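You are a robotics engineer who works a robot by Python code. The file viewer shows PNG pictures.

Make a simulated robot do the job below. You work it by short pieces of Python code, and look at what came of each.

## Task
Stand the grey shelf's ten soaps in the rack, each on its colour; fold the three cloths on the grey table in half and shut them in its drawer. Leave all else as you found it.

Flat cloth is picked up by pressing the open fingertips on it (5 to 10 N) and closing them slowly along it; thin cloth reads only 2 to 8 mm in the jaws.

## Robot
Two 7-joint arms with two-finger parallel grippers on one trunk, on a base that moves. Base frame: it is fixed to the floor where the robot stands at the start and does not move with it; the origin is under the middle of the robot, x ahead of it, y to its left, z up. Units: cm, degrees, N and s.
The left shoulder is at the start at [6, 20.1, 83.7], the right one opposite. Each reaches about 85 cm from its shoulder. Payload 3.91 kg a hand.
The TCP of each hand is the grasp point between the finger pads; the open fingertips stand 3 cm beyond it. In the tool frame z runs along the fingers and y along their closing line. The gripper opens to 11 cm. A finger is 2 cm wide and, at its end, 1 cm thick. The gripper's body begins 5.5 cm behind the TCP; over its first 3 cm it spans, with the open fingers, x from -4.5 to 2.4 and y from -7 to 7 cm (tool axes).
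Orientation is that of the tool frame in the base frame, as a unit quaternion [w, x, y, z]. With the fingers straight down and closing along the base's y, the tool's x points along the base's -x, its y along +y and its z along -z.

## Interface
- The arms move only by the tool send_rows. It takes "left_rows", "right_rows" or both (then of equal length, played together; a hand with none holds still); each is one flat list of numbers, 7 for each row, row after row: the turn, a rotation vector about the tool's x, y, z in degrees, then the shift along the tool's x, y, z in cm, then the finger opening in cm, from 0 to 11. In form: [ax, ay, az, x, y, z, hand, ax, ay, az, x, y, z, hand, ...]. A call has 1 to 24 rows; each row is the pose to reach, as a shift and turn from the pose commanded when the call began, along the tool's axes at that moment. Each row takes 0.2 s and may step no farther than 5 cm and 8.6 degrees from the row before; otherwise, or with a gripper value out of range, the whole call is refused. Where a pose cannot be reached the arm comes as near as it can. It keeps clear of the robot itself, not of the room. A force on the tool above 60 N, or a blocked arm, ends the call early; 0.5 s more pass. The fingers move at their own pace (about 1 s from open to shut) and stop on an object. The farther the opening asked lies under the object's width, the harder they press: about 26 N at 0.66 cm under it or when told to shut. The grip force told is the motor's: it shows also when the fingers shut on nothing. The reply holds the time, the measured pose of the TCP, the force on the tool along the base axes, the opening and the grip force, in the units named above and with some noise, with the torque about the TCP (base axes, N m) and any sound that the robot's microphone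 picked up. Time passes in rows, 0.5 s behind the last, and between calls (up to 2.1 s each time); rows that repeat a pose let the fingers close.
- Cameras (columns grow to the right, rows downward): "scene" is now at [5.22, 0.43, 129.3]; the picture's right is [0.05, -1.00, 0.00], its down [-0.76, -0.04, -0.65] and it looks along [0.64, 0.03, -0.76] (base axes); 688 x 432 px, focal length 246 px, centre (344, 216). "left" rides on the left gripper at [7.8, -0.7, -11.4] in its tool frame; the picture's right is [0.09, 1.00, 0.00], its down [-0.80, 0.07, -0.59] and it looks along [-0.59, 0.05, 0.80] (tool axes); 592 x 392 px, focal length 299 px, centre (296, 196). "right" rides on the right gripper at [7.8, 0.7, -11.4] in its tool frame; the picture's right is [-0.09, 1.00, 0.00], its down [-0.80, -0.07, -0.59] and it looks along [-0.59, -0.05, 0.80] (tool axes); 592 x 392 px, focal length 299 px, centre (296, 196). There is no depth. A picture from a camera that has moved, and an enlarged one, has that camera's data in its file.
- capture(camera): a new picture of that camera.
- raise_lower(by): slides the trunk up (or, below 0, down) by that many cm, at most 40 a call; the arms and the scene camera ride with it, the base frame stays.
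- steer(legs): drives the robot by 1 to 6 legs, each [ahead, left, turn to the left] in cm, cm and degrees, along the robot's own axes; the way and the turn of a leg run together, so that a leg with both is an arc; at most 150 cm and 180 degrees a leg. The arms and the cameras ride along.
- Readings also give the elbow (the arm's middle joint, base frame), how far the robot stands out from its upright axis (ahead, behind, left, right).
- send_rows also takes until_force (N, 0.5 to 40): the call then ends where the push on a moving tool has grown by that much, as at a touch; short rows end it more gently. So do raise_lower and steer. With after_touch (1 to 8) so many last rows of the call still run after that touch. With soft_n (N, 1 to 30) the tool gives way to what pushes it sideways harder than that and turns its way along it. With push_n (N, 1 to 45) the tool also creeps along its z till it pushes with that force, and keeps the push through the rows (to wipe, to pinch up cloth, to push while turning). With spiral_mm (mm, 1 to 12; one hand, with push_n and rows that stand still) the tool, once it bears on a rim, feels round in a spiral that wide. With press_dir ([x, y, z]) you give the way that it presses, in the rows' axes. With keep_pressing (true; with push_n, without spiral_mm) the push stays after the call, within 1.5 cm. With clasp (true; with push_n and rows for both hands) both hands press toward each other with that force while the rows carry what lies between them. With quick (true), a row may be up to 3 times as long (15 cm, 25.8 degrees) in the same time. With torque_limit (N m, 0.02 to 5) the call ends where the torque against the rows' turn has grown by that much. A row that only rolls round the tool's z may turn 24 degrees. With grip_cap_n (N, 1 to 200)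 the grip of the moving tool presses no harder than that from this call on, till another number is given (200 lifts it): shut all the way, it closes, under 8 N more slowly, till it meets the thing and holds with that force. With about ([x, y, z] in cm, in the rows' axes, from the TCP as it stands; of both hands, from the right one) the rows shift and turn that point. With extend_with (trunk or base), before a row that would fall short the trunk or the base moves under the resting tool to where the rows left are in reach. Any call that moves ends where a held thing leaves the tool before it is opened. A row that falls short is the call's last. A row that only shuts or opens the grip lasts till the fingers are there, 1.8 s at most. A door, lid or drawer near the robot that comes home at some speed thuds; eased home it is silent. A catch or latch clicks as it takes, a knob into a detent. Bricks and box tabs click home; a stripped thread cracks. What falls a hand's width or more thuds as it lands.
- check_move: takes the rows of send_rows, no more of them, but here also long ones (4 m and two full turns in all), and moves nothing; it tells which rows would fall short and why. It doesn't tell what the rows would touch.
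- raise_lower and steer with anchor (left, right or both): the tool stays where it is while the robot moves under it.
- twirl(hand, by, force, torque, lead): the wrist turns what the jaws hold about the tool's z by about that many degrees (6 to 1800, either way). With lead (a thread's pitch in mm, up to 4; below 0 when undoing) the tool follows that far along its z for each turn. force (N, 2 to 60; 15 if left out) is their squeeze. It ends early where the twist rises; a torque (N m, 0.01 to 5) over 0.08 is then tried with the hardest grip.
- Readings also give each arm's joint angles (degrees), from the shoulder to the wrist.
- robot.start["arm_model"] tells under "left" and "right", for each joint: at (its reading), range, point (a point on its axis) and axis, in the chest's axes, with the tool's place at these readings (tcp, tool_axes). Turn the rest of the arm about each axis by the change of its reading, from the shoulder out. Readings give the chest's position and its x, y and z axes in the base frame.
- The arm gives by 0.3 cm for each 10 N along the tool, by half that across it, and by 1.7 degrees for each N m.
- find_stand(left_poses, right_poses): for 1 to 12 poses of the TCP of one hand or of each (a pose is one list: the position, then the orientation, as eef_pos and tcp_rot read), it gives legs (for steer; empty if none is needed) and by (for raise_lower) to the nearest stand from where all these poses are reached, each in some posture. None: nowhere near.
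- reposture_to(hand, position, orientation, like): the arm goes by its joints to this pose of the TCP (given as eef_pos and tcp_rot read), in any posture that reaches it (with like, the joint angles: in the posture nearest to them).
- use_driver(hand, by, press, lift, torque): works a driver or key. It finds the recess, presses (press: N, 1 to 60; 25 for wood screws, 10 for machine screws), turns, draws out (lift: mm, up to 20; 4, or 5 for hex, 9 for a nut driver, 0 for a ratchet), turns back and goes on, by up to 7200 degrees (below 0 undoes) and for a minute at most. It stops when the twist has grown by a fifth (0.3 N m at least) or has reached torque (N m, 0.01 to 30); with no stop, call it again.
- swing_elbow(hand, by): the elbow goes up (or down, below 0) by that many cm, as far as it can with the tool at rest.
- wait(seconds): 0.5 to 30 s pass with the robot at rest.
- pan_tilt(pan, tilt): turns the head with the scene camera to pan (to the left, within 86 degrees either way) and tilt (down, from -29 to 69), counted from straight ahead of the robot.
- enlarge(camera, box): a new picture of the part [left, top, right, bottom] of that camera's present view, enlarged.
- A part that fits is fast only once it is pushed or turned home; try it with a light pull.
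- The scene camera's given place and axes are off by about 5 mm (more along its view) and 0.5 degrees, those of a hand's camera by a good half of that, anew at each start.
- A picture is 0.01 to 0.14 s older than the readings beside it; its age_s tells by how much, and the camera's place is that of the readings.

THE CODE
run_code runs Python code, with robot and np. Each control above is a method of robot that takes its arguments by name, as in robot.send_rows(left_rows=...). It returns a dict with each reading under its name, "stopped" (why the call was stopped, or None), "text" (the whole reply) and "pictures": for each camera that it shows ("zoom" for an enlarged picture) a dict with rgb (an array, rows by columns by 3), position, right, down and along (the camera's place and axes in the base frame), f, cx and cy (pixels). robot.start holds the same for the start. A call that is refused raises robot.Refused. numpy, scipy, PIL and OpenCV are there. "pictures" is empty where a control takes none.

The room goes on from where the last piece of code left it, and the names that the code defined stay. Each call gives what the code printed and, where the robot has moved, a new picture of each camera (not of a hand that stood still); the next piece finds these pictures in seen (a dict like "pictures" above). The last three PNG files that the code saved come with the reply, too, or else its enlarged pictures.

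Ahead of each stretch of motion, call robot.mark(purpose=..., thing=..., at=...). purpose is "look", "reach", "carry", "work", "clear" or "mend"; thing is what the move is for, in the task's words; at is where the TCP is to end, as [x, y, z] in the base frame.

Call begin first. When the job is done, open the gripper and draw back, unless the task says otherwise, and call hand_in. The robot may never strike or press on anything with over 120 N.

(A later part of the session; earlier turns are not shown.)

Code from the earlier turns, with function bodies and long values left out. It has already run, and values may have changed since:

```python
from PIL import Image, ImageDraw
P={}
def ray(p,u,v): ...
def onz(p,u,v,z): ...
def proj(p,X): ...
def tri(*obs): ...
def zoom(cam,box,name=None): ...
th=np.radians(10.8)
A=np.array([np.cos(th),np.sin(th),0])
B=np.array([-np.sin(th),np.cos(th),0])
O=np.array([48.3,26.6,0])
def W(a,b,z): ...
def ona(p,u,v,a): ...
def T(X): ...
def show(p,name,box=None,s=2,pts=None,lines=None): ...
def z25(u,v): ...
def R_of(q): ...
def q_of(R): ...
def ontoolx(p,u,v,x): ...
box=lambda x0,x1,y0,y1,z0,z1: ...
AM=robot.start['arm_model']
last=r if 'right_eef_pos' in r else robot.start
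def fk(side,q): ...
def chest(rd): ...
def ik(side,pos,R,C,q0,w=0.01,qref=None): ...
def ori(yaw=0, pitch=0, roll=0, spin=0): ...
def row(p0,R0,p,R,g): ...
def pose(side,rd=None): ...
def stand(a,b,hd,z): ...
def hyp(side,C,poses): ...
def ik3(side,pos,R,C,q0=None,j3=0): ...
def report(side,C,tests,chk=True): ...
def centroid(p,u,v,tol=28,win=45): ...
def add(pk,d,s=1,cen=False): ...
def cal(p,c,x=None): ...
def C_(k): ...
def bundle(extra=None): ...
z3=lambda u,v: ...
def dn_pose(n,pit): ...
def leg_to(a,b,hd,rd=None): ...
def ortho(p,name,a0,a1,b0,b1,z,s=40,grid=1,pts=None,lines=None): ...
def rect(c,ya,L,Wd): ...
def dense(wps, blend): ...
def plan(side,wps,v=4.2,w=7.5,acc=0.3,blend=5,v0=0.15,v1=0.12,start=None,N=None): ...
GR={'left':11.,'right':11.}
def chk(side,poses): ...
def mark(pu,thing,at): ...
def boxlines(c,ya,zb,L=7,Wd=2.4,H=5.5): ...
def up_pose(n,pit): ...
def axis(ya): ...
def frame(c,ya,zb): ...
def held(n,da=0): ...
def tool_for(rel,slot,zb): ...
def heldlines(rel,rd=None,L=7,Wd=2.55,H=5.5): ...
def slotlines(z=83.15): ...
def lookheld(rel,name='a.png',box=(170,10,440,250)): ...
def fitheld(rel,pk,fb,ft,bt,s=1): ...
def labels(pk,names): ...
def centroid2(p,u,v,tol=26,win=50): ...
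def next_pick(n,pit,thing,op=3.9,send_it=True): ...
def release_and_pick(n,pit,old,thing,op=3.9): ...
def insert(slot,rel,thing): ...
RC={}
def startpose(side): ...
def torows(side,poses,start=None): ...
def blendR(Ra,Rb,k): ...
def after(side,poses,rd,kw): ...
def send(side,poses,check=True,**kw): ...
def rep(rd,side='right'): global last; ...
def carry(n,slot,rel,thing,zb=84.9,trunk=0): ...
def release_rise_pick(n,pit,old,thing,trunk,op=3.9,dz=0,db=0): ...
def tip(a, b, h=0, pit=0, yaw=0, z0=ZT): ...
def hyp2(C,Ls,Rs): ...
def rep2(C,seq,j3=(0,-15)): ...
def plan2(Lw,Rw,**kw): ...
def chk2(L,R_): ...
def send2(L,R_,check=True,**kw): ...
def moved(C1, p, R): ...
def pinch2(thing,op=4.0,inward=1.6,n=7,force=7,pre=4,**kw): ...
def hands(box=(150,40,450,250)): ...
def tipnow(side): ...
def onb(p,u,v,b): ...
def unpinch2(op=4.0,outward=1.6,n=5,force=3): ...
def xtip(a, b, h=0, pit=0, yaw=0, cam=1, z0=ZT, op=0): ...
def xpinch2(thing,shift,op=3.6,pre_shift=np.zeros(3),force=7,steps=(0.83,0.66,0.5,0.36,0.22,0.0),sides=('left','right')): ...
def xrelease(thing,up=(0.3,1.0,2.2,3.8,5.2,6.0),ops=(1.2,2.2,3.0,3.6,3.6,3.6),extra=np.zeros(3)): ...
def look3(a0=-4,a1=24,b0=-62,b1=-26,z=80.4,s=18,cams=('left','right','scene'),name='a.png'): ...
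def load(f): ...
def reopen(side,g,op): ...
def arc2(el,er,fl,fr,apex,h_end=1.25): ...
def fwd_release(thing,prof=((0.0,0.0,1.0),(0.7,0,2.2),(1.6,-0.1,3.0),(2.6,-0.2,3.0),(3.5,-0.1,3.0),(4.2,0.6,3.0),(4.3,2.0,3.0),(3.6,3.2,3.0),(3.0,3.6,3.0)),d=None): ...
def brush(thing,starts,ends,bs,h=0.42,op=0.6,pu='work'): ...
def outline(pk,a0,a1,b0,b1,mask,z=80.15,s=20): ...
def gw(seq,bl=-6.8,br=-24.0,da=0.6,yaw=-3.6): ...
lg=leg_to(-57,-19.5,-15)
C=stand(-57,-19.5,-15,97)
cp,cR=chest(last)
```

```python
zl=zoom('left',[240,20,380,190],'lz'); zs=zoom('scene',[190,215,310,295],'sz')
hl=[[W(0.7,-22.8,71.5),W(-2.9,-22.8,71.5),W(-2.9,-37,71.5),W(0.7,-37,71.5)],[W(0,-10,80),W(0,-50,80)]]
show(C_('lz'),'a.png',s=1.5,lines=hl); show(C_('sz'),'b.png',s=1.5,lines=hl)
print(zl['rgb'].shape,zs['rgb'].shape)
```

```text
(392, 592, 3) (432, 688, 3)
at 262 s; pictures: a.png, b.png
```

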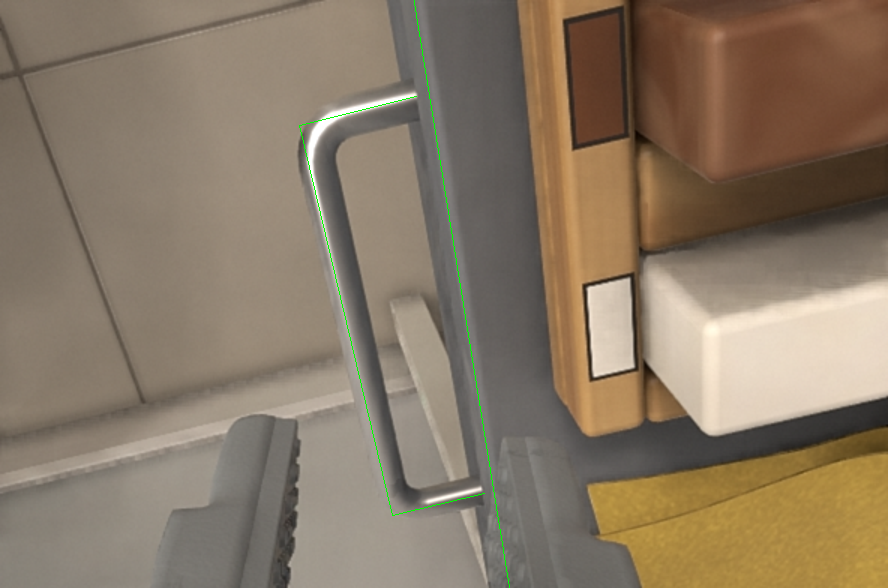

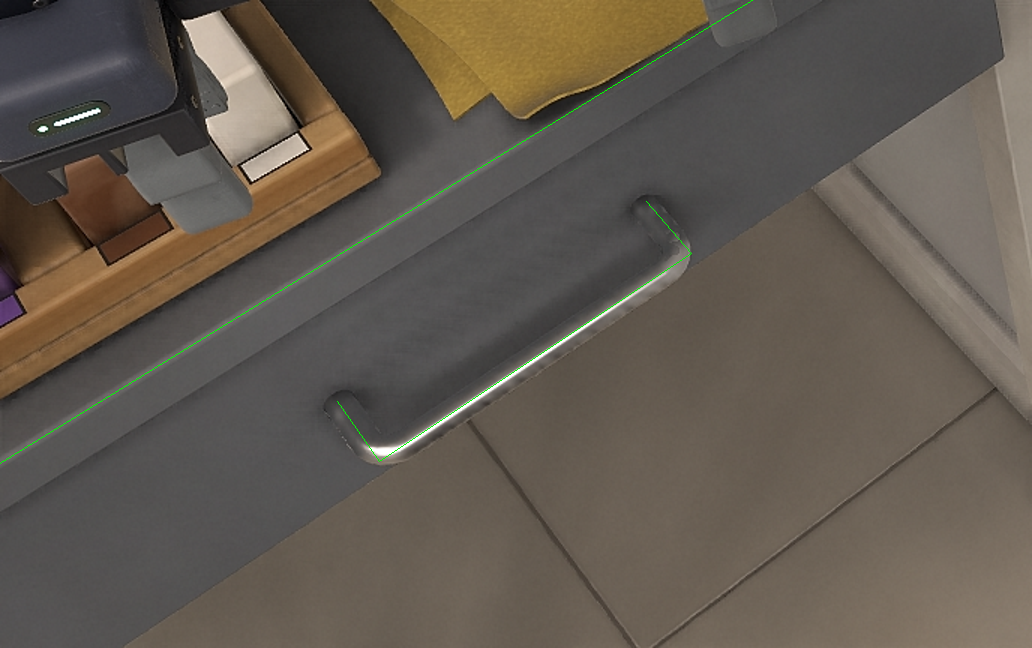

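```python
l,s=C_('lz'),C_('sz')
for (ul,vl),(us,vs) in (((315,125),(372,460)),((403,507),(688,258))):
    X,e=tri((l,ul/1.5,vl/1.5),(s,us/1.5,vs/1.5)); print(T(X),e)
for z in (71,71.5,72): print(z,[T(onz(l,u/1.5,v/1.5,z)) for u,v in ((337,220),(385,440))],[T(onz(s,u/1.5,v/1.5,z)) for u,v in ((450,412),(620,300))])
# geometry of the grip
def hgeo(tcp,pit,op):
    t=np.radians(pit); z=np.array([np.sin(t),-np.cos(t)]); y=np.array([np.cos(t),np.sin(t)]); c=np.array(tcp)
    return dict(tip_far=c+3*z+(op/2+0.95)*y, tip_far_in=c+3*z+op/2*y, step_far=c-0.2*z+(op/2+1.5)*y, rail_far=c-5.5*z+5.9*y, rail_far7=c-5.5*z+7*y, rail_far2=c-8.5*z+7*y)
for pit in (38,45,50):
    t=np.radians(pit); z=np.array([np.sin(t),-np.cos(t)])
    for d in (1.0,1.4):
        c=np.array([-2.7,71.5])-d*z; print(pit,d,c.round(2),{k:v.round(1).tolist() for k,v in hgeo(c,pit,2.6).items()})
```

```text
[ -2.51 -22.75  71.44] [0.15, 0.15]
[ -2.49 -36.97  70.9 ] [0.12, 0.12]
71 [array([ -2.44, -25.9 ,  71.  ]), array([ -2.53, -34.02,  71.  ])] [array([ -2.43, -25.89,  71.  ]), array([ -2.5 , -33.65,  71.  ])]
71.5 [array([ -2.45, -25.75,  71.5 ]), array([ -2.54, -33.75,  71.5 ])] [array([ -2.78, -25.88,  71.5 ]), array([ -2.86, -33.58,  71.5 ])]
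72 [array([ -2.46, -25.6 ,  72.  ]), array([ -2.55, -33.48,  72.  ])] [array([ -3.14, -25.87,  72.  ]), array([ -3.21, -33.52,  72.  ])]
38 1.0 [-3.32 72.29] {'tip_far': [0.3, 71.3], 'tip_far_in': [-0.4, 70.7], 'step_far': [-1.2, 74.2], 'rail_far': [-2.1, 80.3], 'rail_far7': [-1.2, 80.9], 'rail_far2': [-3.0, 83.3]}
38 1.4 [-3.56 72.6 ] {'tip_far': [0.1, 71.6], 'tip_far_in': [-0.7, 71.0], 'step_far': [-1.5, 74.5], 'rail_far': [-2.3, 80.6], 'rail_far7': [-1.4, 81.2], 'rail_far2': [-3.3, 83.6]}
45 1.0 [-3.41 72.21] {'tip_far': [0.3, 71.7], 'tip_far_in': [-0.4, 71.0], 'step_far': [-1.6, 74.3], 'rail_far': [-3.1, 80.3], 'rail_far7': [-2.3, 81.0], 'rail_far2': [-4.5, 83.2]}
45 1.4 [-3.69 72.49] {'tip_far': [0.0, 72.0], 'tip_far_in': [-0.6, 71.3], 'step_far': [-1.9, 74.6], 'rail_far': [-3.4, 80.6], 'rail_far7': [-2.6, 81.3], 'rail_far2': [-4.8, 83.5]}
50 1.0 [-3.47 72.14] {'tip_far': [0.3, 71.9], 'tip_far_in': [-0.3, 71.2], 'step_far': [-1.8, 74.4], 'rail_far': [-3.9, 80.2], 'rail_far7': [-3.2, 81.0], 'rail_far2': [-5.5, 83.0]}
50 1.4 [-3.77 72.4 ] {'tip_far': [-0.0, 72.2], 'tip_far_in': [-0.6, 71.5], 'step_far': [-2.1, 74.7], 'rail_far': [-4.2, 80.5], 'rail_far7': [-3.5, 81.3], 'rail_far2': [-5.8, 83.2]}
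at 262 s; pictures: none, as the robot has not moved
```

```python
Rh=ori(0,40,0,90); bar=W(-2.5,-29.9,71.1); ph=bar-1.2*Rh[:,2]; print(T(ph))
Lw=[(ph-11*Rh[:,2]+2*B,ori(-2,36,0,90),2.8),(ph-4.5*Rh[:,2],Rh,2.8)]
pr,Rr=xtip(3.5,-53.5,9.5,0,3); print(T(pr))
Rw=[(W(-5,-49,94),ori(-6,4,0,90),3.6),(pr,Rr,4.5)]
L,R_=plan2(Lw,Rw,v=3.6,blend=6); print(len(L))
print(chk2(L,R_))
C0=chest(last)
for k in (0,len(L)//3,2*len(L)//3,-1): print(T(L[k][0]),T(R_[k][0]))
rep2(C0,{'end':(L[-1][:2],R_[-1][:2])},j3=(0,-36))
```

```text
[ -3.27 -29.9   72.02]
[  3.5  -53.5   92.65]
9
every row is in reach
[ -3.88 -24.21  92.87] [ -8.1  -41.09  93.74]
[ -7.56 -26.31  85.79] [ -4.99 -47.38  93.8 ]
[ -7.72 -29.08  77.55] [  1.49 -52.44  92.97]
[ -6.16 -29.9   75.47] [  3.5  -53.5   92.65]
end: l [ -28.   59.    0.  106. -104.   43.   44.] e0.0 elb[-23. -14. 118.] | r [-15.  66. -35.  27.  12.  91.  72.] e0.0 elb[-27. -45. 113.] |
at 262 s; pictures: scene
```

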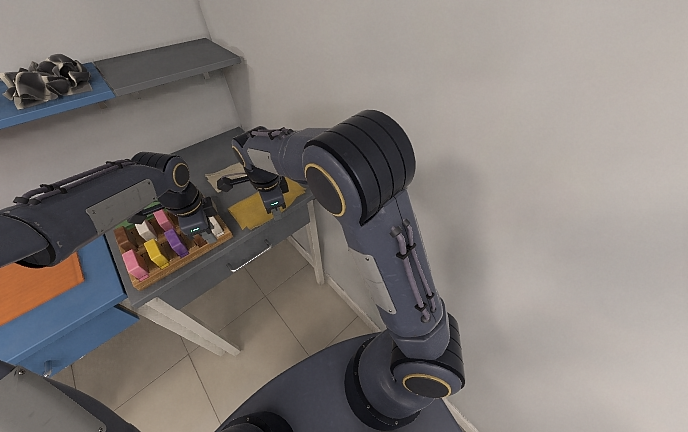

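```python
pr,Rr=xtip(-2.5,-52.5,9.5,0,3)
Rw=[(pr,Rr,4.5)]
L,R_=plan2(Lw,Rw,v=3.0,w=5,blend=6); print(len(L))
mark('reach',"the grey table's drawer handle",ph)
send2(L,R_)
P['l2']=robot.capture(camera='left')['pictures']['left']
hl=[[W(1,-22.8,71.1),W(-2.5,-22.8,71.1),W(-2.5,-37,71.1),W(1,-37,71.1)],[W(0,-10,80),W(0,-50,80)]]
show(C_('l2'),'a.png',s=2,lines=hl)
```

```text
11
t 264.9 stopped: None | chest [-56.63 -19.59  97.  ]
  left T [ -6.2  -29.98  75.48] gap 2.7 grip 0.0 F [0.0, 0.6, 0.3] Tq [-0.05, 0.02, -0.03] q [-57.  68. -37. 106. -91.  13.  52.] elb [-35. -25. 118.]
  right T [ -2.43 -52.51  92.73] gap 4.3 grip 0.1 F [0.1, 0.3, 0.0] Tq [-0.05, 0.01, 0.01] q [-21.  51. -29.  57.   2.  77.  74.] elb [-32. -45. 120.]
   left rows 11 err [-0.03 -0.08  0.01] rot err [ 0.07 -0.07  0.07]
   right rows 11 err [ 0.07 -0.01  0.08] rot err [-0.16 -0.02  0.15]
at 265 s; pictures: scene, right, left, a.png
```

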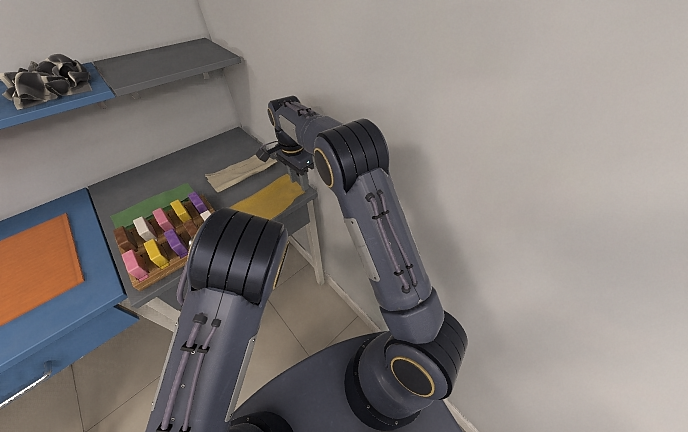

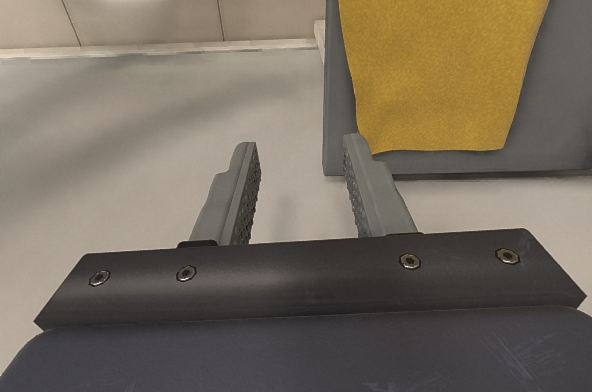

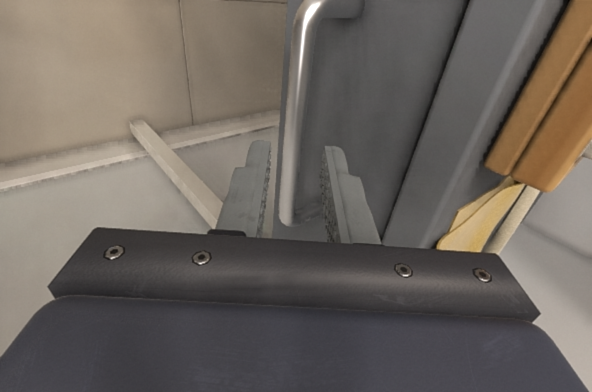

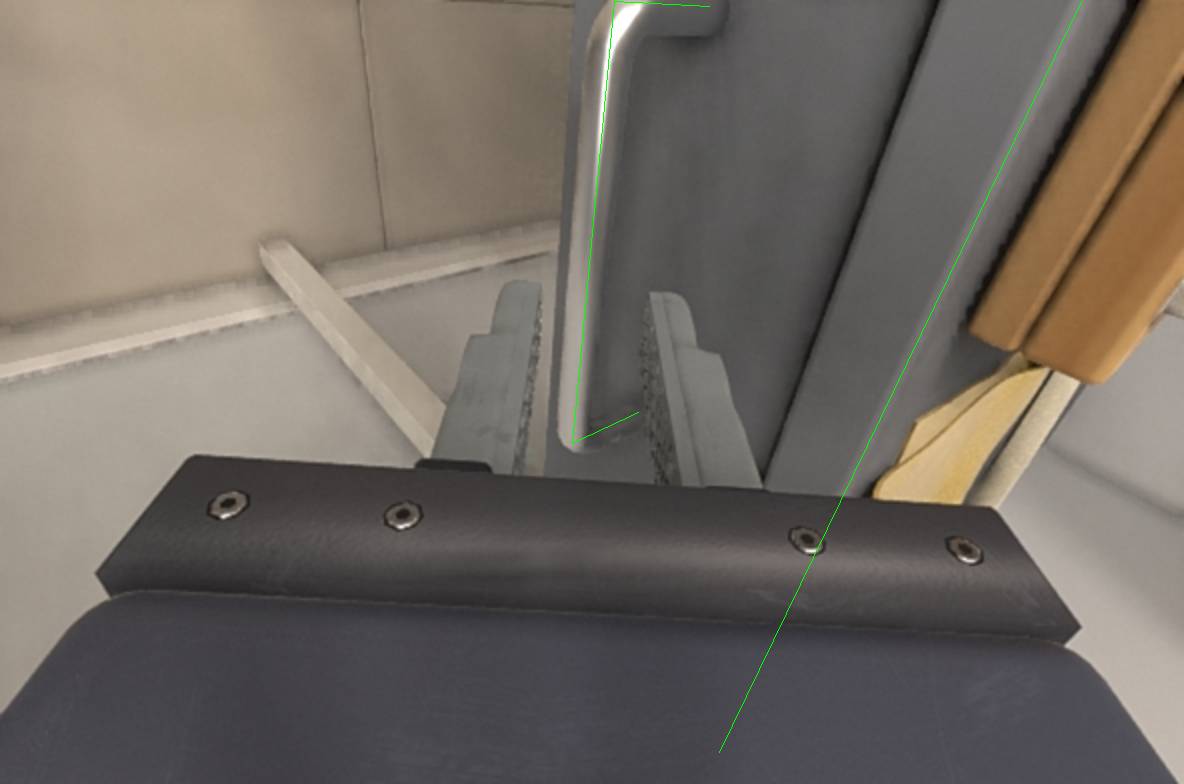

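```python
L=plan('left',[(ph,Rh,2.8)],v=1.6)
L+=[(ph,Rh,0.0)]
print(len(L))
mark('reach',"the grey table's drawer handle",ph)
send('left',L)
for D in (16,20,24,28):
    ps=plan('left',[(ph-D*A,Rh,0)],v=2.0)
    print(D,len(ps),chk('left',ps))
```

```text
7
t 267.4 stopped: None | chest [-56.64 -19.6   96.99]
  left T [ -3.35 -29.92  71.95] gap 1.18 grip 26.5 F [-2.4, -0.2, 0.8] Tq [-0.05, 0.09, 0.06] q [ -52.   73.  -36.  100. -100.   12.   60.] elb [-32. -26. 115.]
   left rows 7 err [-0.07 -0.02 -0.07] rot err [0.32 0.05 0.04]
16 11 every row is in reach
20 13 every row is in reach
24 15 every row is in reach
28 17 left hand would fall short: row 15, 16, 17 (row 15: the arm would meet the robot's body; short by 1.8 cm and 0.0 degrees; the last pose is in reach with the trunk moved by -10.0 cm; with extend_with the robot looks for a place from which the rows are in reach)
at 267 s; pictures: scene, left
```

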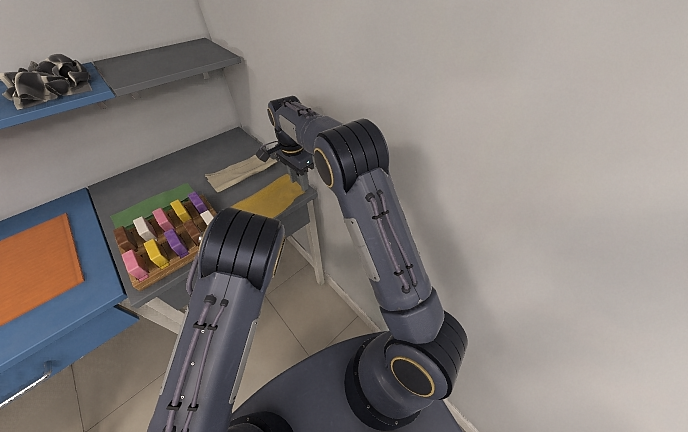

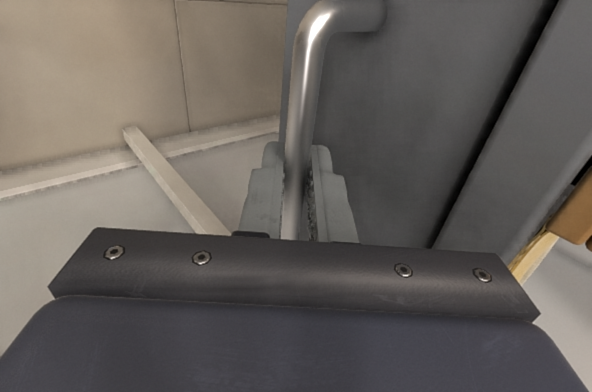

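```python
p0,R0=pose('left'); D=21
ps=plan('left',[(ph-D*A,Rh,0)],v=1.6); print(len(ps))
mark('work',"the grey table's drawer",ph-D*A)
rd=send('left',ps,until_force=28)
print(rd['text'][-300:])
```

```text
16
t 276.2 stopped: None | chest [-56.66 -19.6   97.09]
  left T [-24.07 -29.83  71.96] gap 1.18 grip 26.5 F [3.0, 1.7, 0.6] Tq [-0.23, -0.01, 0.04] q [-72.  70. -19. 123. -97.  30.  82.] elb [-43. -28. 118.]
   left rows 16 err [ 0.21  0.07 -0.06] rot err [ 0.14  0.07 -0.05]
z of: [260.0, -40.0]
trunk travel left (down, up): [-41.4, 17.6]
robot x, y, heading: [-4.18, -3.08, -4.3]
stands out: [67.0, 29.0, 29.0, 29.0]
chest position: [-3.68, -3.27, 97.09]
chest axes: [[0.9975, -0.071, -0.0021], [0.071, 0.9975, 0.0007], [0.0021, -0.0009, 1.0]]
head pan, tilt: [-27.9, 50.0]
at 276 s; pictures: scene, left
```

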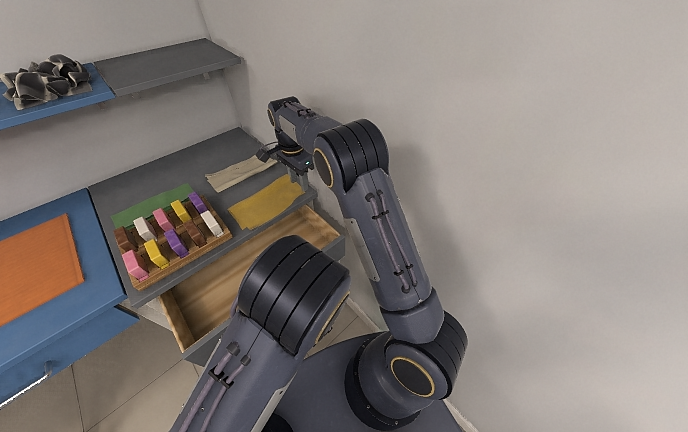

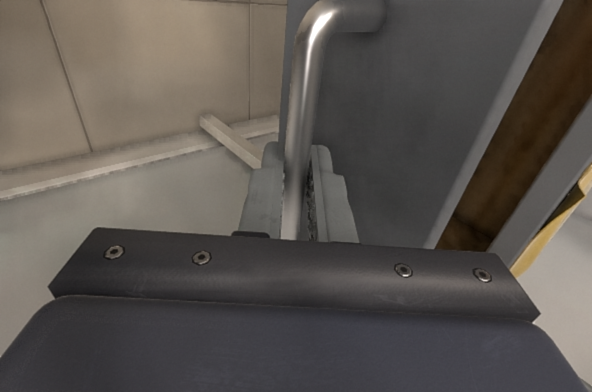

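```python
zoom('scene',[140,240,260,370],'sd1'); zoom('scene',[260,180,360,270],'sd2')
P['r2']=robot.capture(camera='right')['pictures']['right']
def box(a0,a1,b0,b1,z): return [W(a0,b0,z),W(a1,b0,z),W(a1,b1,z),W(a0,b1,z),W(a0,b0,z)]
ln=[box(-19.8,0,-55.3,-4.5,77.3)]
show(C_('sd1'),'a.png',s=1.5,lines=ln); show(C_('sd2'),'b.png',s=1.5,lines=ln); show(C_('r2'),'c.png',s=2,lines=ln)
```

```text
at 276 s; pictures: a.png, b.png, c.png
```

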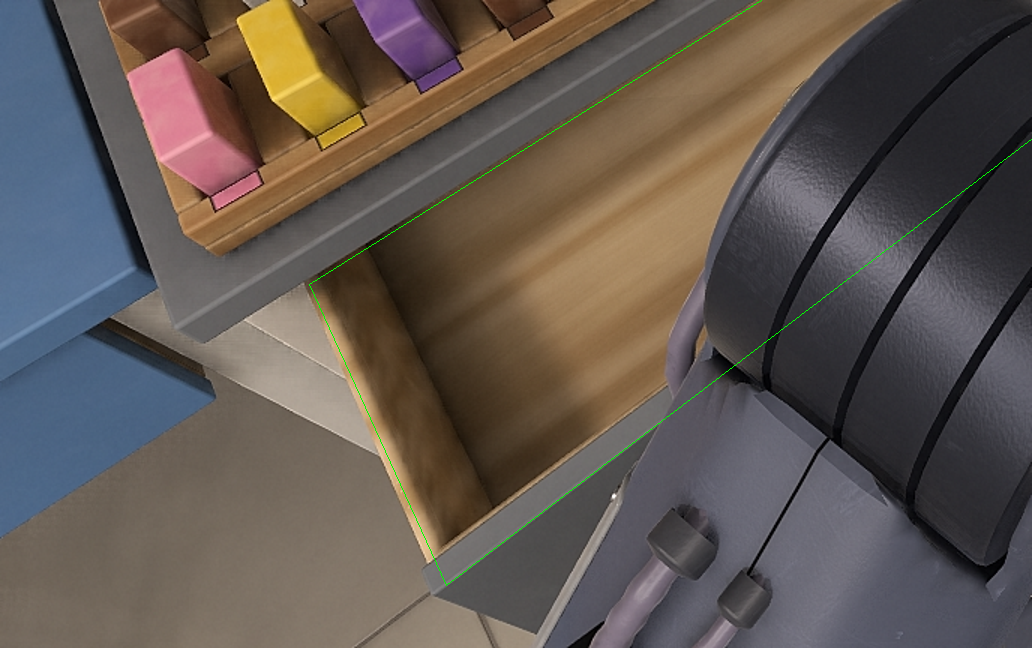

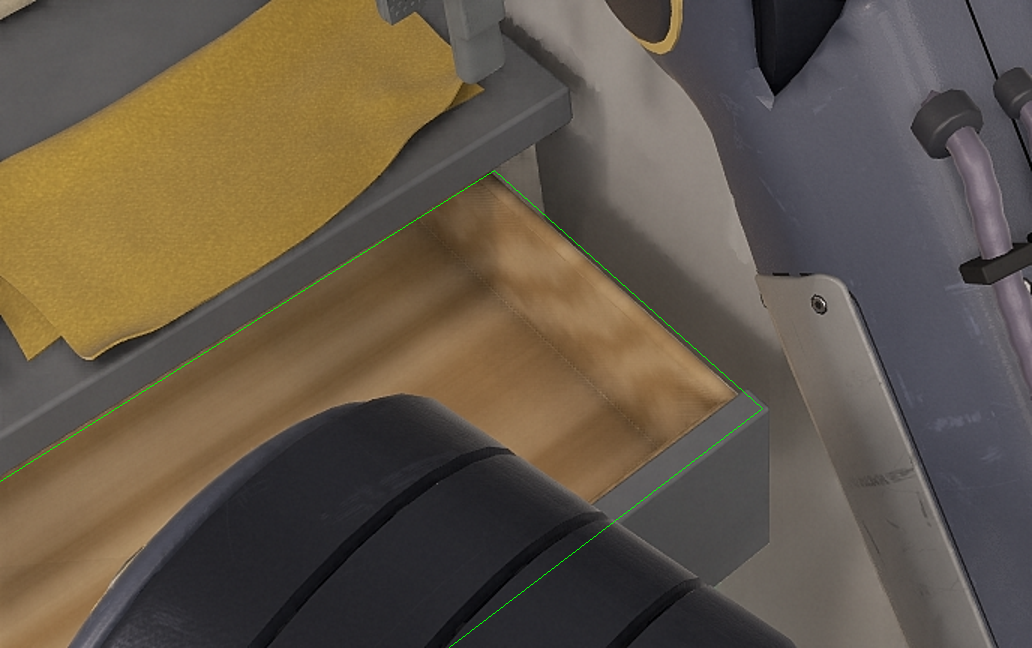

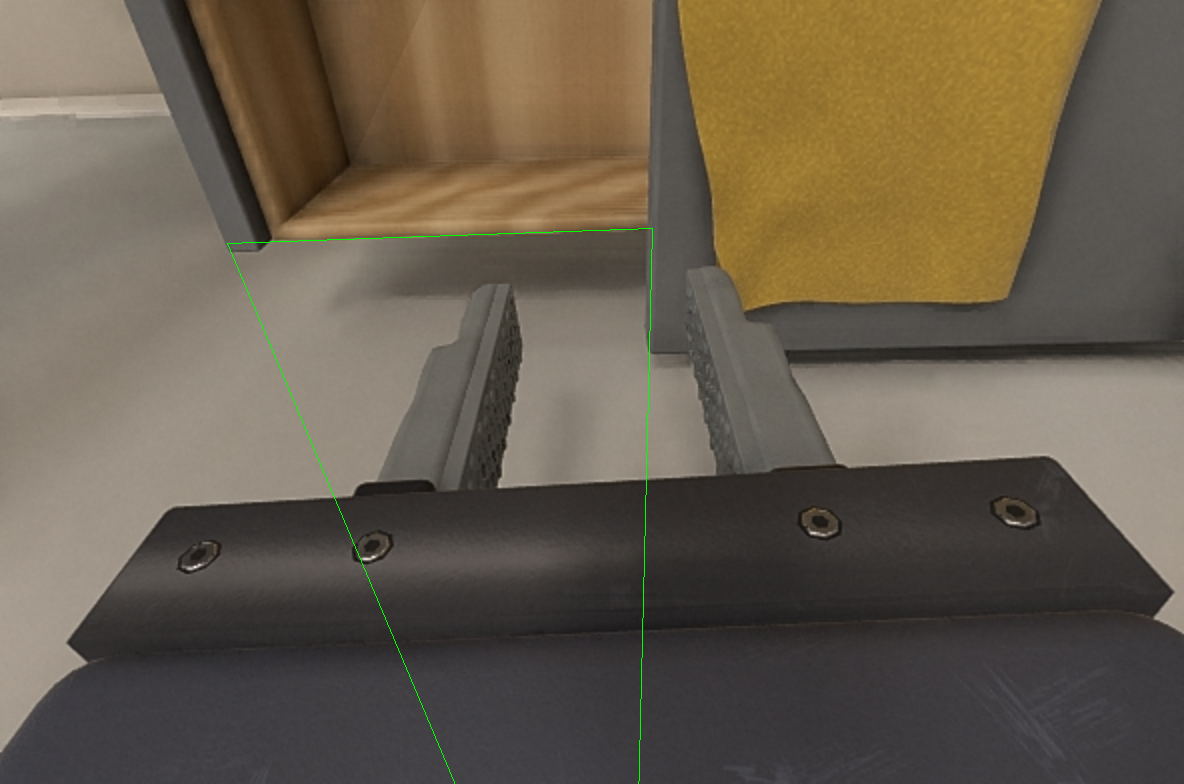

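```python
r=C_('r2'); s1=C_('sd1'); s2=C_('sd2')
print('front panel top right outer',T(tri((r,114,125),(s2,767/1.5,408/1.5))[0]))
print('inner top corner',T(onz(r,141,112,77)),T(onz(r,136,119,77)))
for z in (66,66.5,67,67.5,68):
    print(z,'floor corner',T(onz(r,175,83,z)),'floor/wall',T(onz(r,320,78.5,z)),'scene R',T(onz(s2,560/1.5,350/1.5,z)),'scene L',T(onz(s1,430/1.5,378/1.5,z)))
print('left wall top inner',T(onz(s1,400/1.5,460/1.5,77)),'outer',T(onz(s1,388/1.5,470/1.5,77)))
print('right wall top inner',T(onz(s2,620/1.5,300/1.5,77)))
print('shoulders',[ (s,(chest(last)[0]+chest(last)[1]@np.array(AM[s]['point'][1])).round(1)) for s in ('left','right')])
```

```text
front panel top right outer [-19.92 -55.55  77.27]
inner top corner [-17.11 -54.57  77.  ] [-17.82 -55.22  77.  ]
66 floor corner [-17.7  -55.08  66.  ] floor/wall [  0.13 -55.2   66.  ] scene R [ -3.77 -55.2   66.  ] scene L [-2.05 -4.63 66.  ]
66.5 floor corner [-17.5  -54.94  66.5 ] floor/wall [  0.1  -55.06  66.5 ] scene R [ -4.09 -55.    66.5 ] scene L [-2.39 -4.76 66.5 ]
67 floor corner [-17.29 -54.81  67.  ] floor/wall [  0.06 -54.93  67.  ] scene R [ -4.41 -54.8   67.  ] scene L [-2.72 -4.89 67.  ]
67.5 floor corner [-17.09 -54.67  67.5 ] floor/wall [  0.03 -54.79  67.5 ] scene R [ -4.73 -54.6   67.5 ] scene L [-3.05 -5.01 67.5 ]
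68 floor corner [-16.89 -54.54  68.  ] floor/wall [ -0.   -54.65  68.  ] scene R [ -5.05 -54.4   68.  ] scene L [-3.38 -5.14 68.  ]
left wall top inner [-12.44  -4.81  77.  ] outer [-12.51  -4.19  77.  ]
right wall top inner [-10.47 -54.72  77.  ]
shoulders [('left', array([ 3.6, 16.4, 97.1])), ('right', array([  0.7, -23.8,  97.1]))]
at 276 s; pictures: none, as the robot has not moved
```

```python
l=C_('l1'); r=C_('r1')
Cs=stand(-56.67,-19.51,-14.9,0)
def RB(x,y,z): return Cs[0]+Cs[1]@np.array([x,y,z])
def toR(X): return (Cs[1].T@(np.array(X)-Cs[0])).round(1)
# base height from screws seen in both pictures
for (ul,vl),(ur,vr) in (((132,122),(133,80)),((120,136),(123,99)),((102,139),(106,108))):
    X,e=tri((l,ul,vl),(r,ur,vr)); print(toR(X),e)
for z in (25,30,40,60,70):
    print(z,[toR(onz(l,0,v,z)) for v in (0,40,80,140)])
show(l,'a.png',box=(0,0,300,200),s=4)
```

```text
[ 19.9 -16.2  24.6] [0.05, 0.05]
[ 15.9 -20.1  24.8] [0.05, 0.05]
[  9.7 -22.4  22.1] [0.15, 0.15]
25 [array([ 1.3,  9.9, 25. ]), array([-2.2,  2.5, 25. ]), array([-6.1, -6. , 25. ]), array([-13.1, -21.1,  25. ])]
30 [array([ 4.4, 10.4, 30. ]), array([ 1.1,  3.4, 30. ]), array([-2.5, -4.5, 30. ]), array([ -9.1, -18.7,  30. ])]
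40 [array([10.5, 11.3, 40. ]), array([ 7.7,  5.3, 40. ]), array([ 4.6, -1.6, 40. ]), array([ -1.1, -13.9,  40. ])]
60 [array([22.9, 13.2, 60. ]), array([20.9,  9. , 60. ]), array([18.7,  4.3, 60. ]), array([14.8, -4.2, 60. ])]
70 [array([29. , 14.2, 70. ]), array([27.5, 10.9, 70. ]), array([25.8,  7.2, 70. ]), array([22.8,  0.6, 70. ])]
at 276 s; pictures: a.png
```

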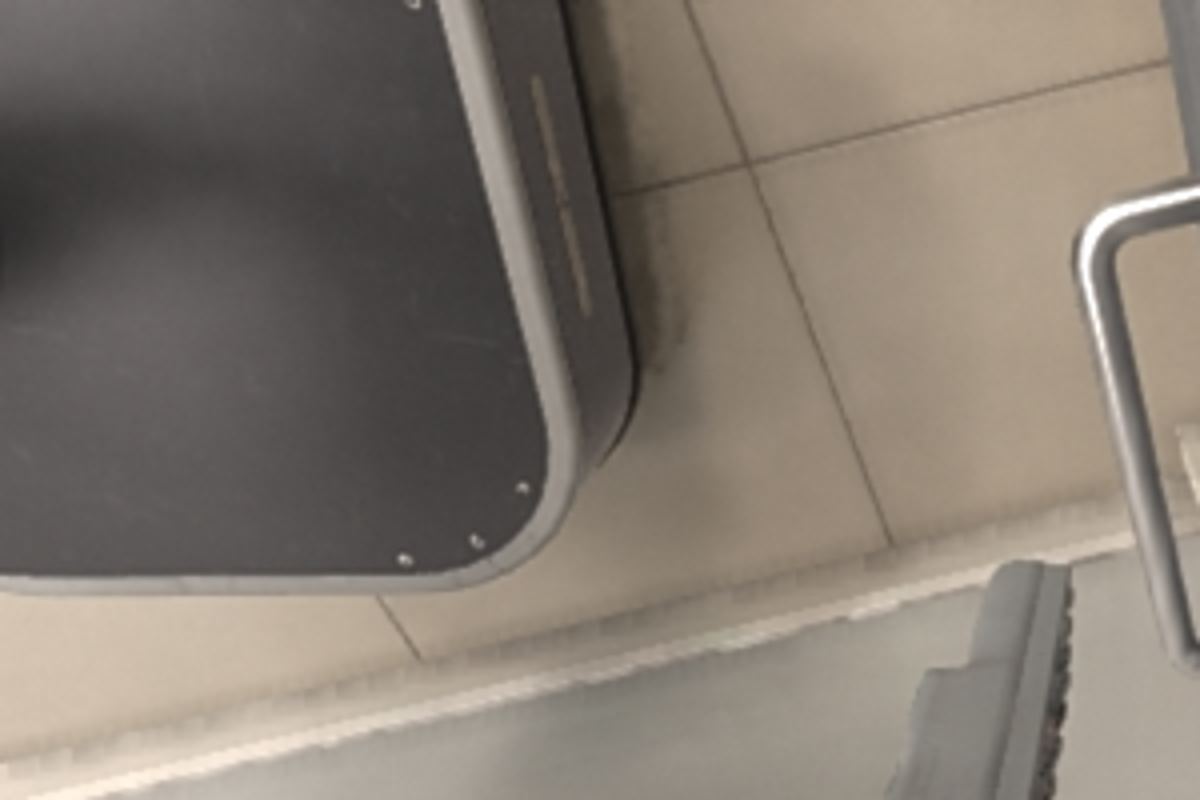

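```python
ZF=67.1
def lay_poses(bl,br,a_end=-13,pit=0):
    seq=[(-2.3,13,0),(-6,8,0),(a_end,1,pit)]
    return [xtip(a,bl,h,pt,0,z0=ZF) for a,h,pt in seq],[xtip(a,br,h,pt,0,z0=ZF) for a,h,pt in seq]
pl=[xtip(13,-36.5,8,0,3),xtip(13,-36.5,0,0,3),xtip(13,-36.5,12,0,3)]; pr_=[xtip(14.4,-54,8,0,3),xtip(14.4,-54,0,0,3),xtip(14.4,-54,12,0,3)]
ll,lr=lay_poses(-32.3,-49.8)
for a_s,z in ((-47,97),(-45,97),(-45,103),(-43,103),(-41,103)):
    C=stand(a_s,-19.5,-15,z)
    print(a_s,z,hyp2(C,pl+ll,pr_+lr)[:330])
    rep2(C,{'pick':(pl[1],pr_[1]),'lay':(ll[-1],lr[-1])},j3=(-10,-25))
```

```text
-47 97 every row is in reach
pick: l [-25.  71. -10.  42. -10.  75. -48.] e0.0 elb[-10. -18. 112.] | r [-10.  72. -25.  30.   3.  81.  74.] e0.0 elb[-16. -47. 109.] | 
lay: l [-41.  60.  -9. 107. -19.  27. -21.] e0.0 elb[-18. -19. 119.] | r [-17.  48. -26. 114.  -4.  20.  78.] e0.0 elb[-24. -48. 121.] | 
-45 97 every row is in reach
pick: l [-26.  68. -10.  49. -10.  71. -46.] e0.0 elb[ -9. -17. 114.] | r [-12.  67. -25.  41.   3.  75.  73.] e0.0 elb[-15. -47. 112.] | 
lay: l [-44.  60.  -9. 109. -19.  25. -19.] e0.0 elb[-17. -20. 120.] | r [-17.  47. -26. 118.  -5.  18.  79.] e0.0 elb[-22. -48. 121.] | 
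-45 103 every row is in reach
pick: l [-24.  73.  -9.  51. -11.  64. -46.] e0.0 elb[ -8. -18. 117.] | r [-11.  72. -25.  43.   4.  68.  73.] e0.0 elb[-14. -47. 115.] | 
lay: l [-41.  70.  -9. 106. -24.  18. -13.] e0.0 elb[-15. -23. 121.] | r [-13.  58. -26. 115.   9.  10.  65.] e0.0 elb[-18. -48. 122.] | 
-43 103 every row is in reach
pick: l [-26.  70.  -9.  57. -11.  61. -44.] e0.0 elb[ -7. -18. 119.] | r [-12.  68. -25.  51.   3.  64.  72.] e0.0 elb[-13. -47. 117.] | 
lay: l [-44.  70.  -9. 109. -25.  16. -10.] e0.0 elb[-15. -24. 122.] | r [-13.  57. -26. 119.  12.   7.  61.] e0.0 elb[-16. -48. 123.] | 
-41 103 every row is in reach
pick: l [-28.  68.  -9.  63. -11.  58. -42.] e0.0 elb[ -6. -18. 120.] | r [-13.  64. -25.  59.   2.  60.  72.] e0.0 elb[-12. -47. 119.] | 
lay: l [-47.  70.  -9. 111. -25.  15.  -7.] e0.0 elb[-14. -25. 122.] | r [-11.  56. -26. 123.  16.   3.  56.] e0.0 elb[-14. -49. 123.] |
at 276 s; pictures: scene
```

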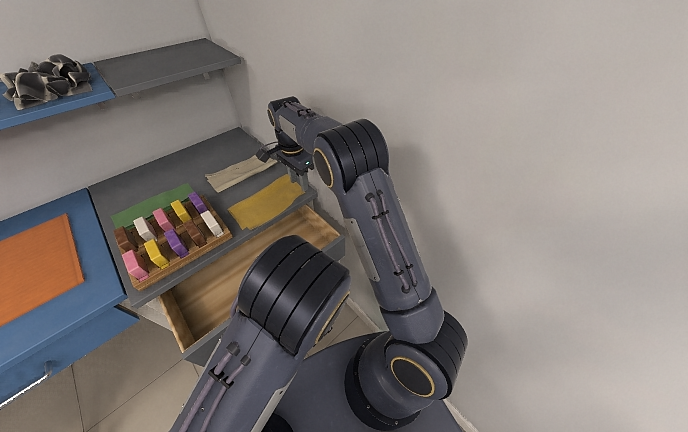

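```python
pe=ph-24.2*A
ps=plan('left',[(pe,Rh,0)],v=1.3); ps+=[(pe,Rh,2.8)]
print(len(ps),chk('left',ps))
mark('work',"the grey table's drawer",pe)
send('left',ps)
dA=-45-T(last['chest position'])[0]; print(dA)
pl1=xtip(13-dA,-36.5,8,0,3); pr1=xtip(14.4-dA,-54,8,0,3)
Lw=[(pe+W(-1.7,0,4)-O,ori(0,31,0,90),2.8),(W(-27.5,-31,87),ori(1,14,0,90),3.2),(*pl1,6)]
Rw=[(*pr1,4.3)]
L,R_=plan2(Lw,Rw,v=3.8,w=6,blend=[2,8]); print(len(L)); print(chk2(L,R_))
for p,R,g in L: print(T(p+3*R[:,2]).round(1),end=' ')
```

```text
7 every row is in reach
t 278.2 stopped: None | chest [-56.69 -19.61  97.09]
  left T [-27.61 -29.95  72.06] gap 2.77 grip 0.0 F [0.1, 0.0, 0.5] Tq [0.02, 0.05, 0.02] q [-76.  70. -15. 125. -92.  33.  83.] elb [-45. -28. 119.]
   left rows 7 err [-0.14 -0.05  0.04] rot err [-0.2  -0.05 -0.28]
11.687713590220554
15
every row is in reach
[-26.  -29.9  70.4] [-26.7 -29.9  71.8] [-27.4 -30.   73.9] [-27.3 -30.3  77.4] [-26.7 -30.7  80.7] [-24.7 -31.3  83.2] [-21.6 -32.   84.7] [-18.2 -32.7  85.3] [-14.7 -33.3  85.8] [-11.3 -34.   86.3] [ -7.8 -34.7  86.8] [ -4.4 -35.4  87.3] [ -1.5 -35.9  87.7] [  0.4 -36.3  88. ] [  1.3 -36.5  88.2]
at 278 s; pictures: scene, left
```

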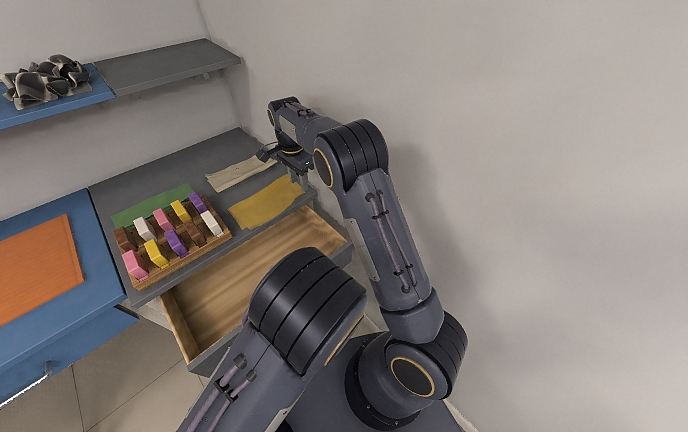

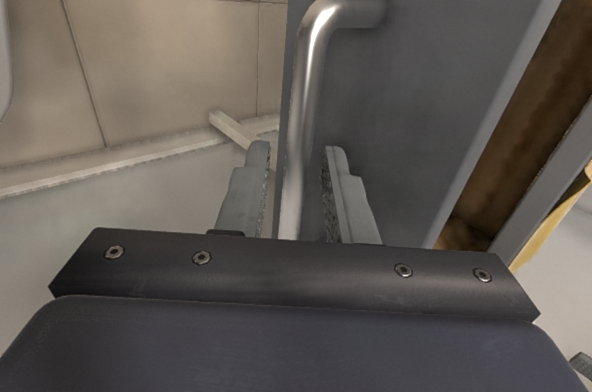

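```python
mark('reach','the yellow cloth',pr1[0])
send2(L,R_)
lg=leg_to(-45,-19.5,-15); print(lg)
P['s3']=robot.capture(camera='scene')['pictures']['scene']
```

```text
t 282.3 stopped: None | chest [-56.56 -19.59  97.09]
  left T [  1.28 -36.59  91.23] gap 5.88 grip 0.1 F [0.0, -0.2, 0.5] Tq [0.02, 0.0, 0.0] q [-21.  63.  11.  44. -28.  84. -40.] elb [-20. -14. 115.]
  right T [  2.72 -53.98  91.16] gap 4.3 grip 0.0 F [-0.3, -0.1, -0.2] Tq [0.0, -0.05, 0.0] q [-15.  62. -27.  36.   4.  85.  73.] elb [-28. -46. 114.]
   left rows 15 err [-0.04 -0.09  0.08] rot err [-0.16 -0.02  0.15]
   right rows 15 err [0.01 0.02 0.01] rot err [-0.16 -0.02  0.15]
[11.15, 3.07, -0.13]
at 282 s; pictures: scene, right, left
```

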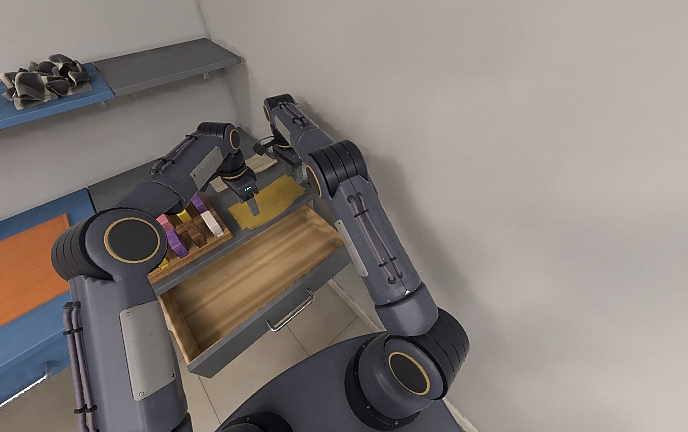

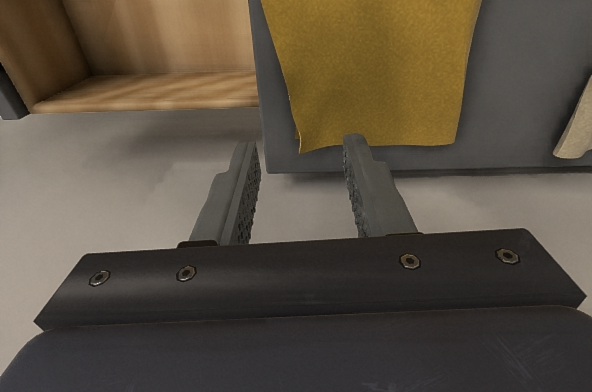

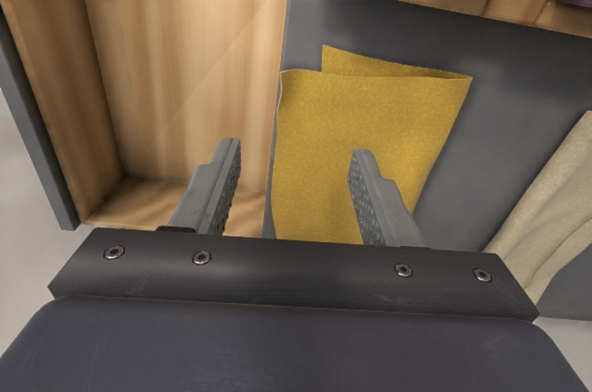

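```python
for c in ('left','right'): P[c[0]+'3']=robot.capture(camera=c)['pictures'][c]
mark('reach','the yellow cloth',W(14.4,-54,91.2))
rep(robot.steer(legs=[lg]),'both'); RC.clear()
for c in ('scene','left','right'): P[c[0]+'4']=robot.capture(camera=c)['pictures'][c]
ims=[]
for k in ('l3','l4','r3','r4'):
    ortho(C_(k),'tmp.bmp',-2,24,-61,-29,80.4,s=20,grid=2); ims.append(np.array(Image.open('tmp.bmp')))
Image.fromarray(np.vstack([np.hstack(ims[:2]),np.hstack(ims[2:])])).save('a.png')
```

```text
t 287.5 stopped: None | chest [-44.94 -19.54  97.08]
  left T [ 12.87 -36.66  91.21] gap 5.88 grip 0.0 F [0.2, 0.3, 0.3] Tq [-0.04, 0.02, 0.01] q [-21.  63.  11.  44. -28.  84. -40.] elb [ -8. -14. 115.]
  right T [ 14.27 -54.05  91.15] gap 4.3 grip 0.2 F [0.1, 0.2, -0.2] Tq [-0.04, 0.01, 0.0] q [-15.  62. -27.  36.   4.  85.  73.] elb [-16. -46. 114.]
at 288 s; pictures: scene, right, left, a.png
```

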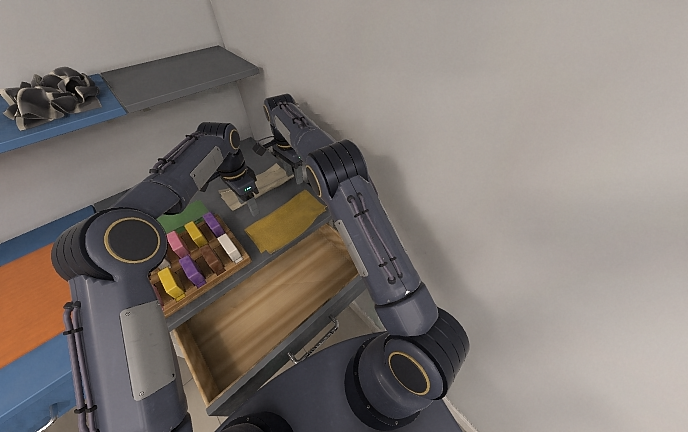

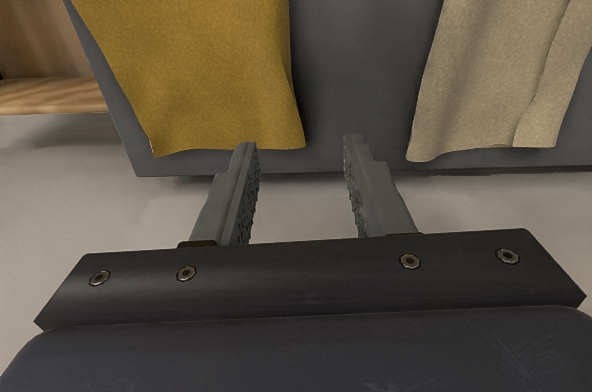

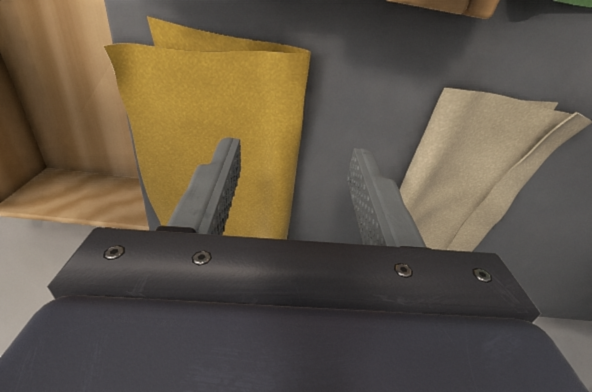

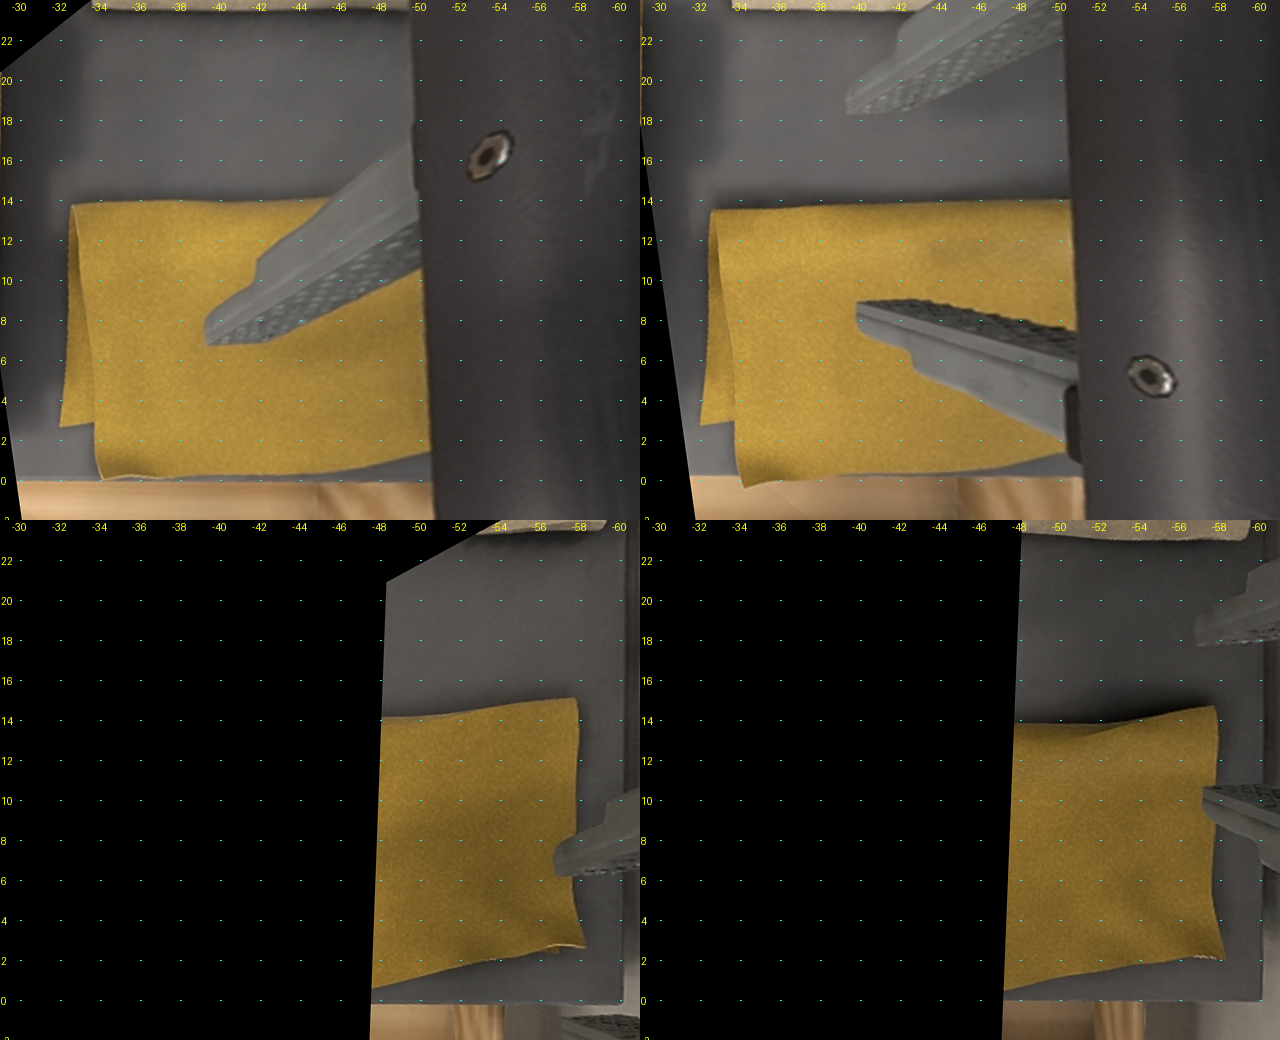

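```python
def ypinch(thing,spec,force=7,steps=(0.85,0.7,0.55,0.42,0.3,0.0),npre=4):
    # spec: side -> (opening, shift vector of the TCP during the closing)
    rows={}
    for side,(op,shift) in spec.items():
        p,R=startpose(side)
        ps=[(p+shift*0.004*i,R,GR[side]) for i in range(npre)]
        for k in steps: ps.append((p+shift*(1-k),R,op*k))
        ps+=[ps[-1]]*2; rows[side]=ps
    s=list(spec)
    mark('work',thing,rows[s[-1]][-1][0])
    if len(s)==1: return send(s[0],rows[s[0]],check=False,push_n=force)
    return send2(rows['left'],rows['right'],check=False,push_n=force)
Lw=[(*xtip(12.5,-36.6,3.0,0,3),4.3),(*xtip(12.5,-36.6,0.35,0,3),4.3)]
Rw=[(*xtip(13.4,-54,3.0,0,3),3.7),(*xtip(13.4,-54,0.35,0,3),3.7)]
L,R_=plan2(Lw,Rw,v=2.0,blend=2); print(len(L))
mark('reach','the yellow cloth',R_[-1][0])
send2(L,R_)
hands()
```

```text
7
t 289.3 stopped: None | chest [-44.95 -19.53  97.09]
  left T [ 12.47 -36.56  83.49] gap 4.38 grip 0.1 F [0.0, 0.1, 0.4] Tq [-0.02, 0.0, 0.01] q [-19.  66.  10.  52. -28.  73. -38.] elb [ -7. -14. 113.]
  right T [ 13.37 -53.98  83.52] gap 3.7 grip 0.0 F [-0.2, -0.1, 0.1] Tq [0.01, -0.06, 0.0] q [-14.  64. -27.  47.   4.  72.  72.] elb [-16. -46. 114.]
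   left rows 7 err [-0.03  0.04 -0.01] rot err [-0.02  0.16  0.31]
   right rows 7 err [-0.03  0.02  0.02] rot err [-0.09  0.07  0.15]
at 289 s; pictures: scene, right, left, h.png
```

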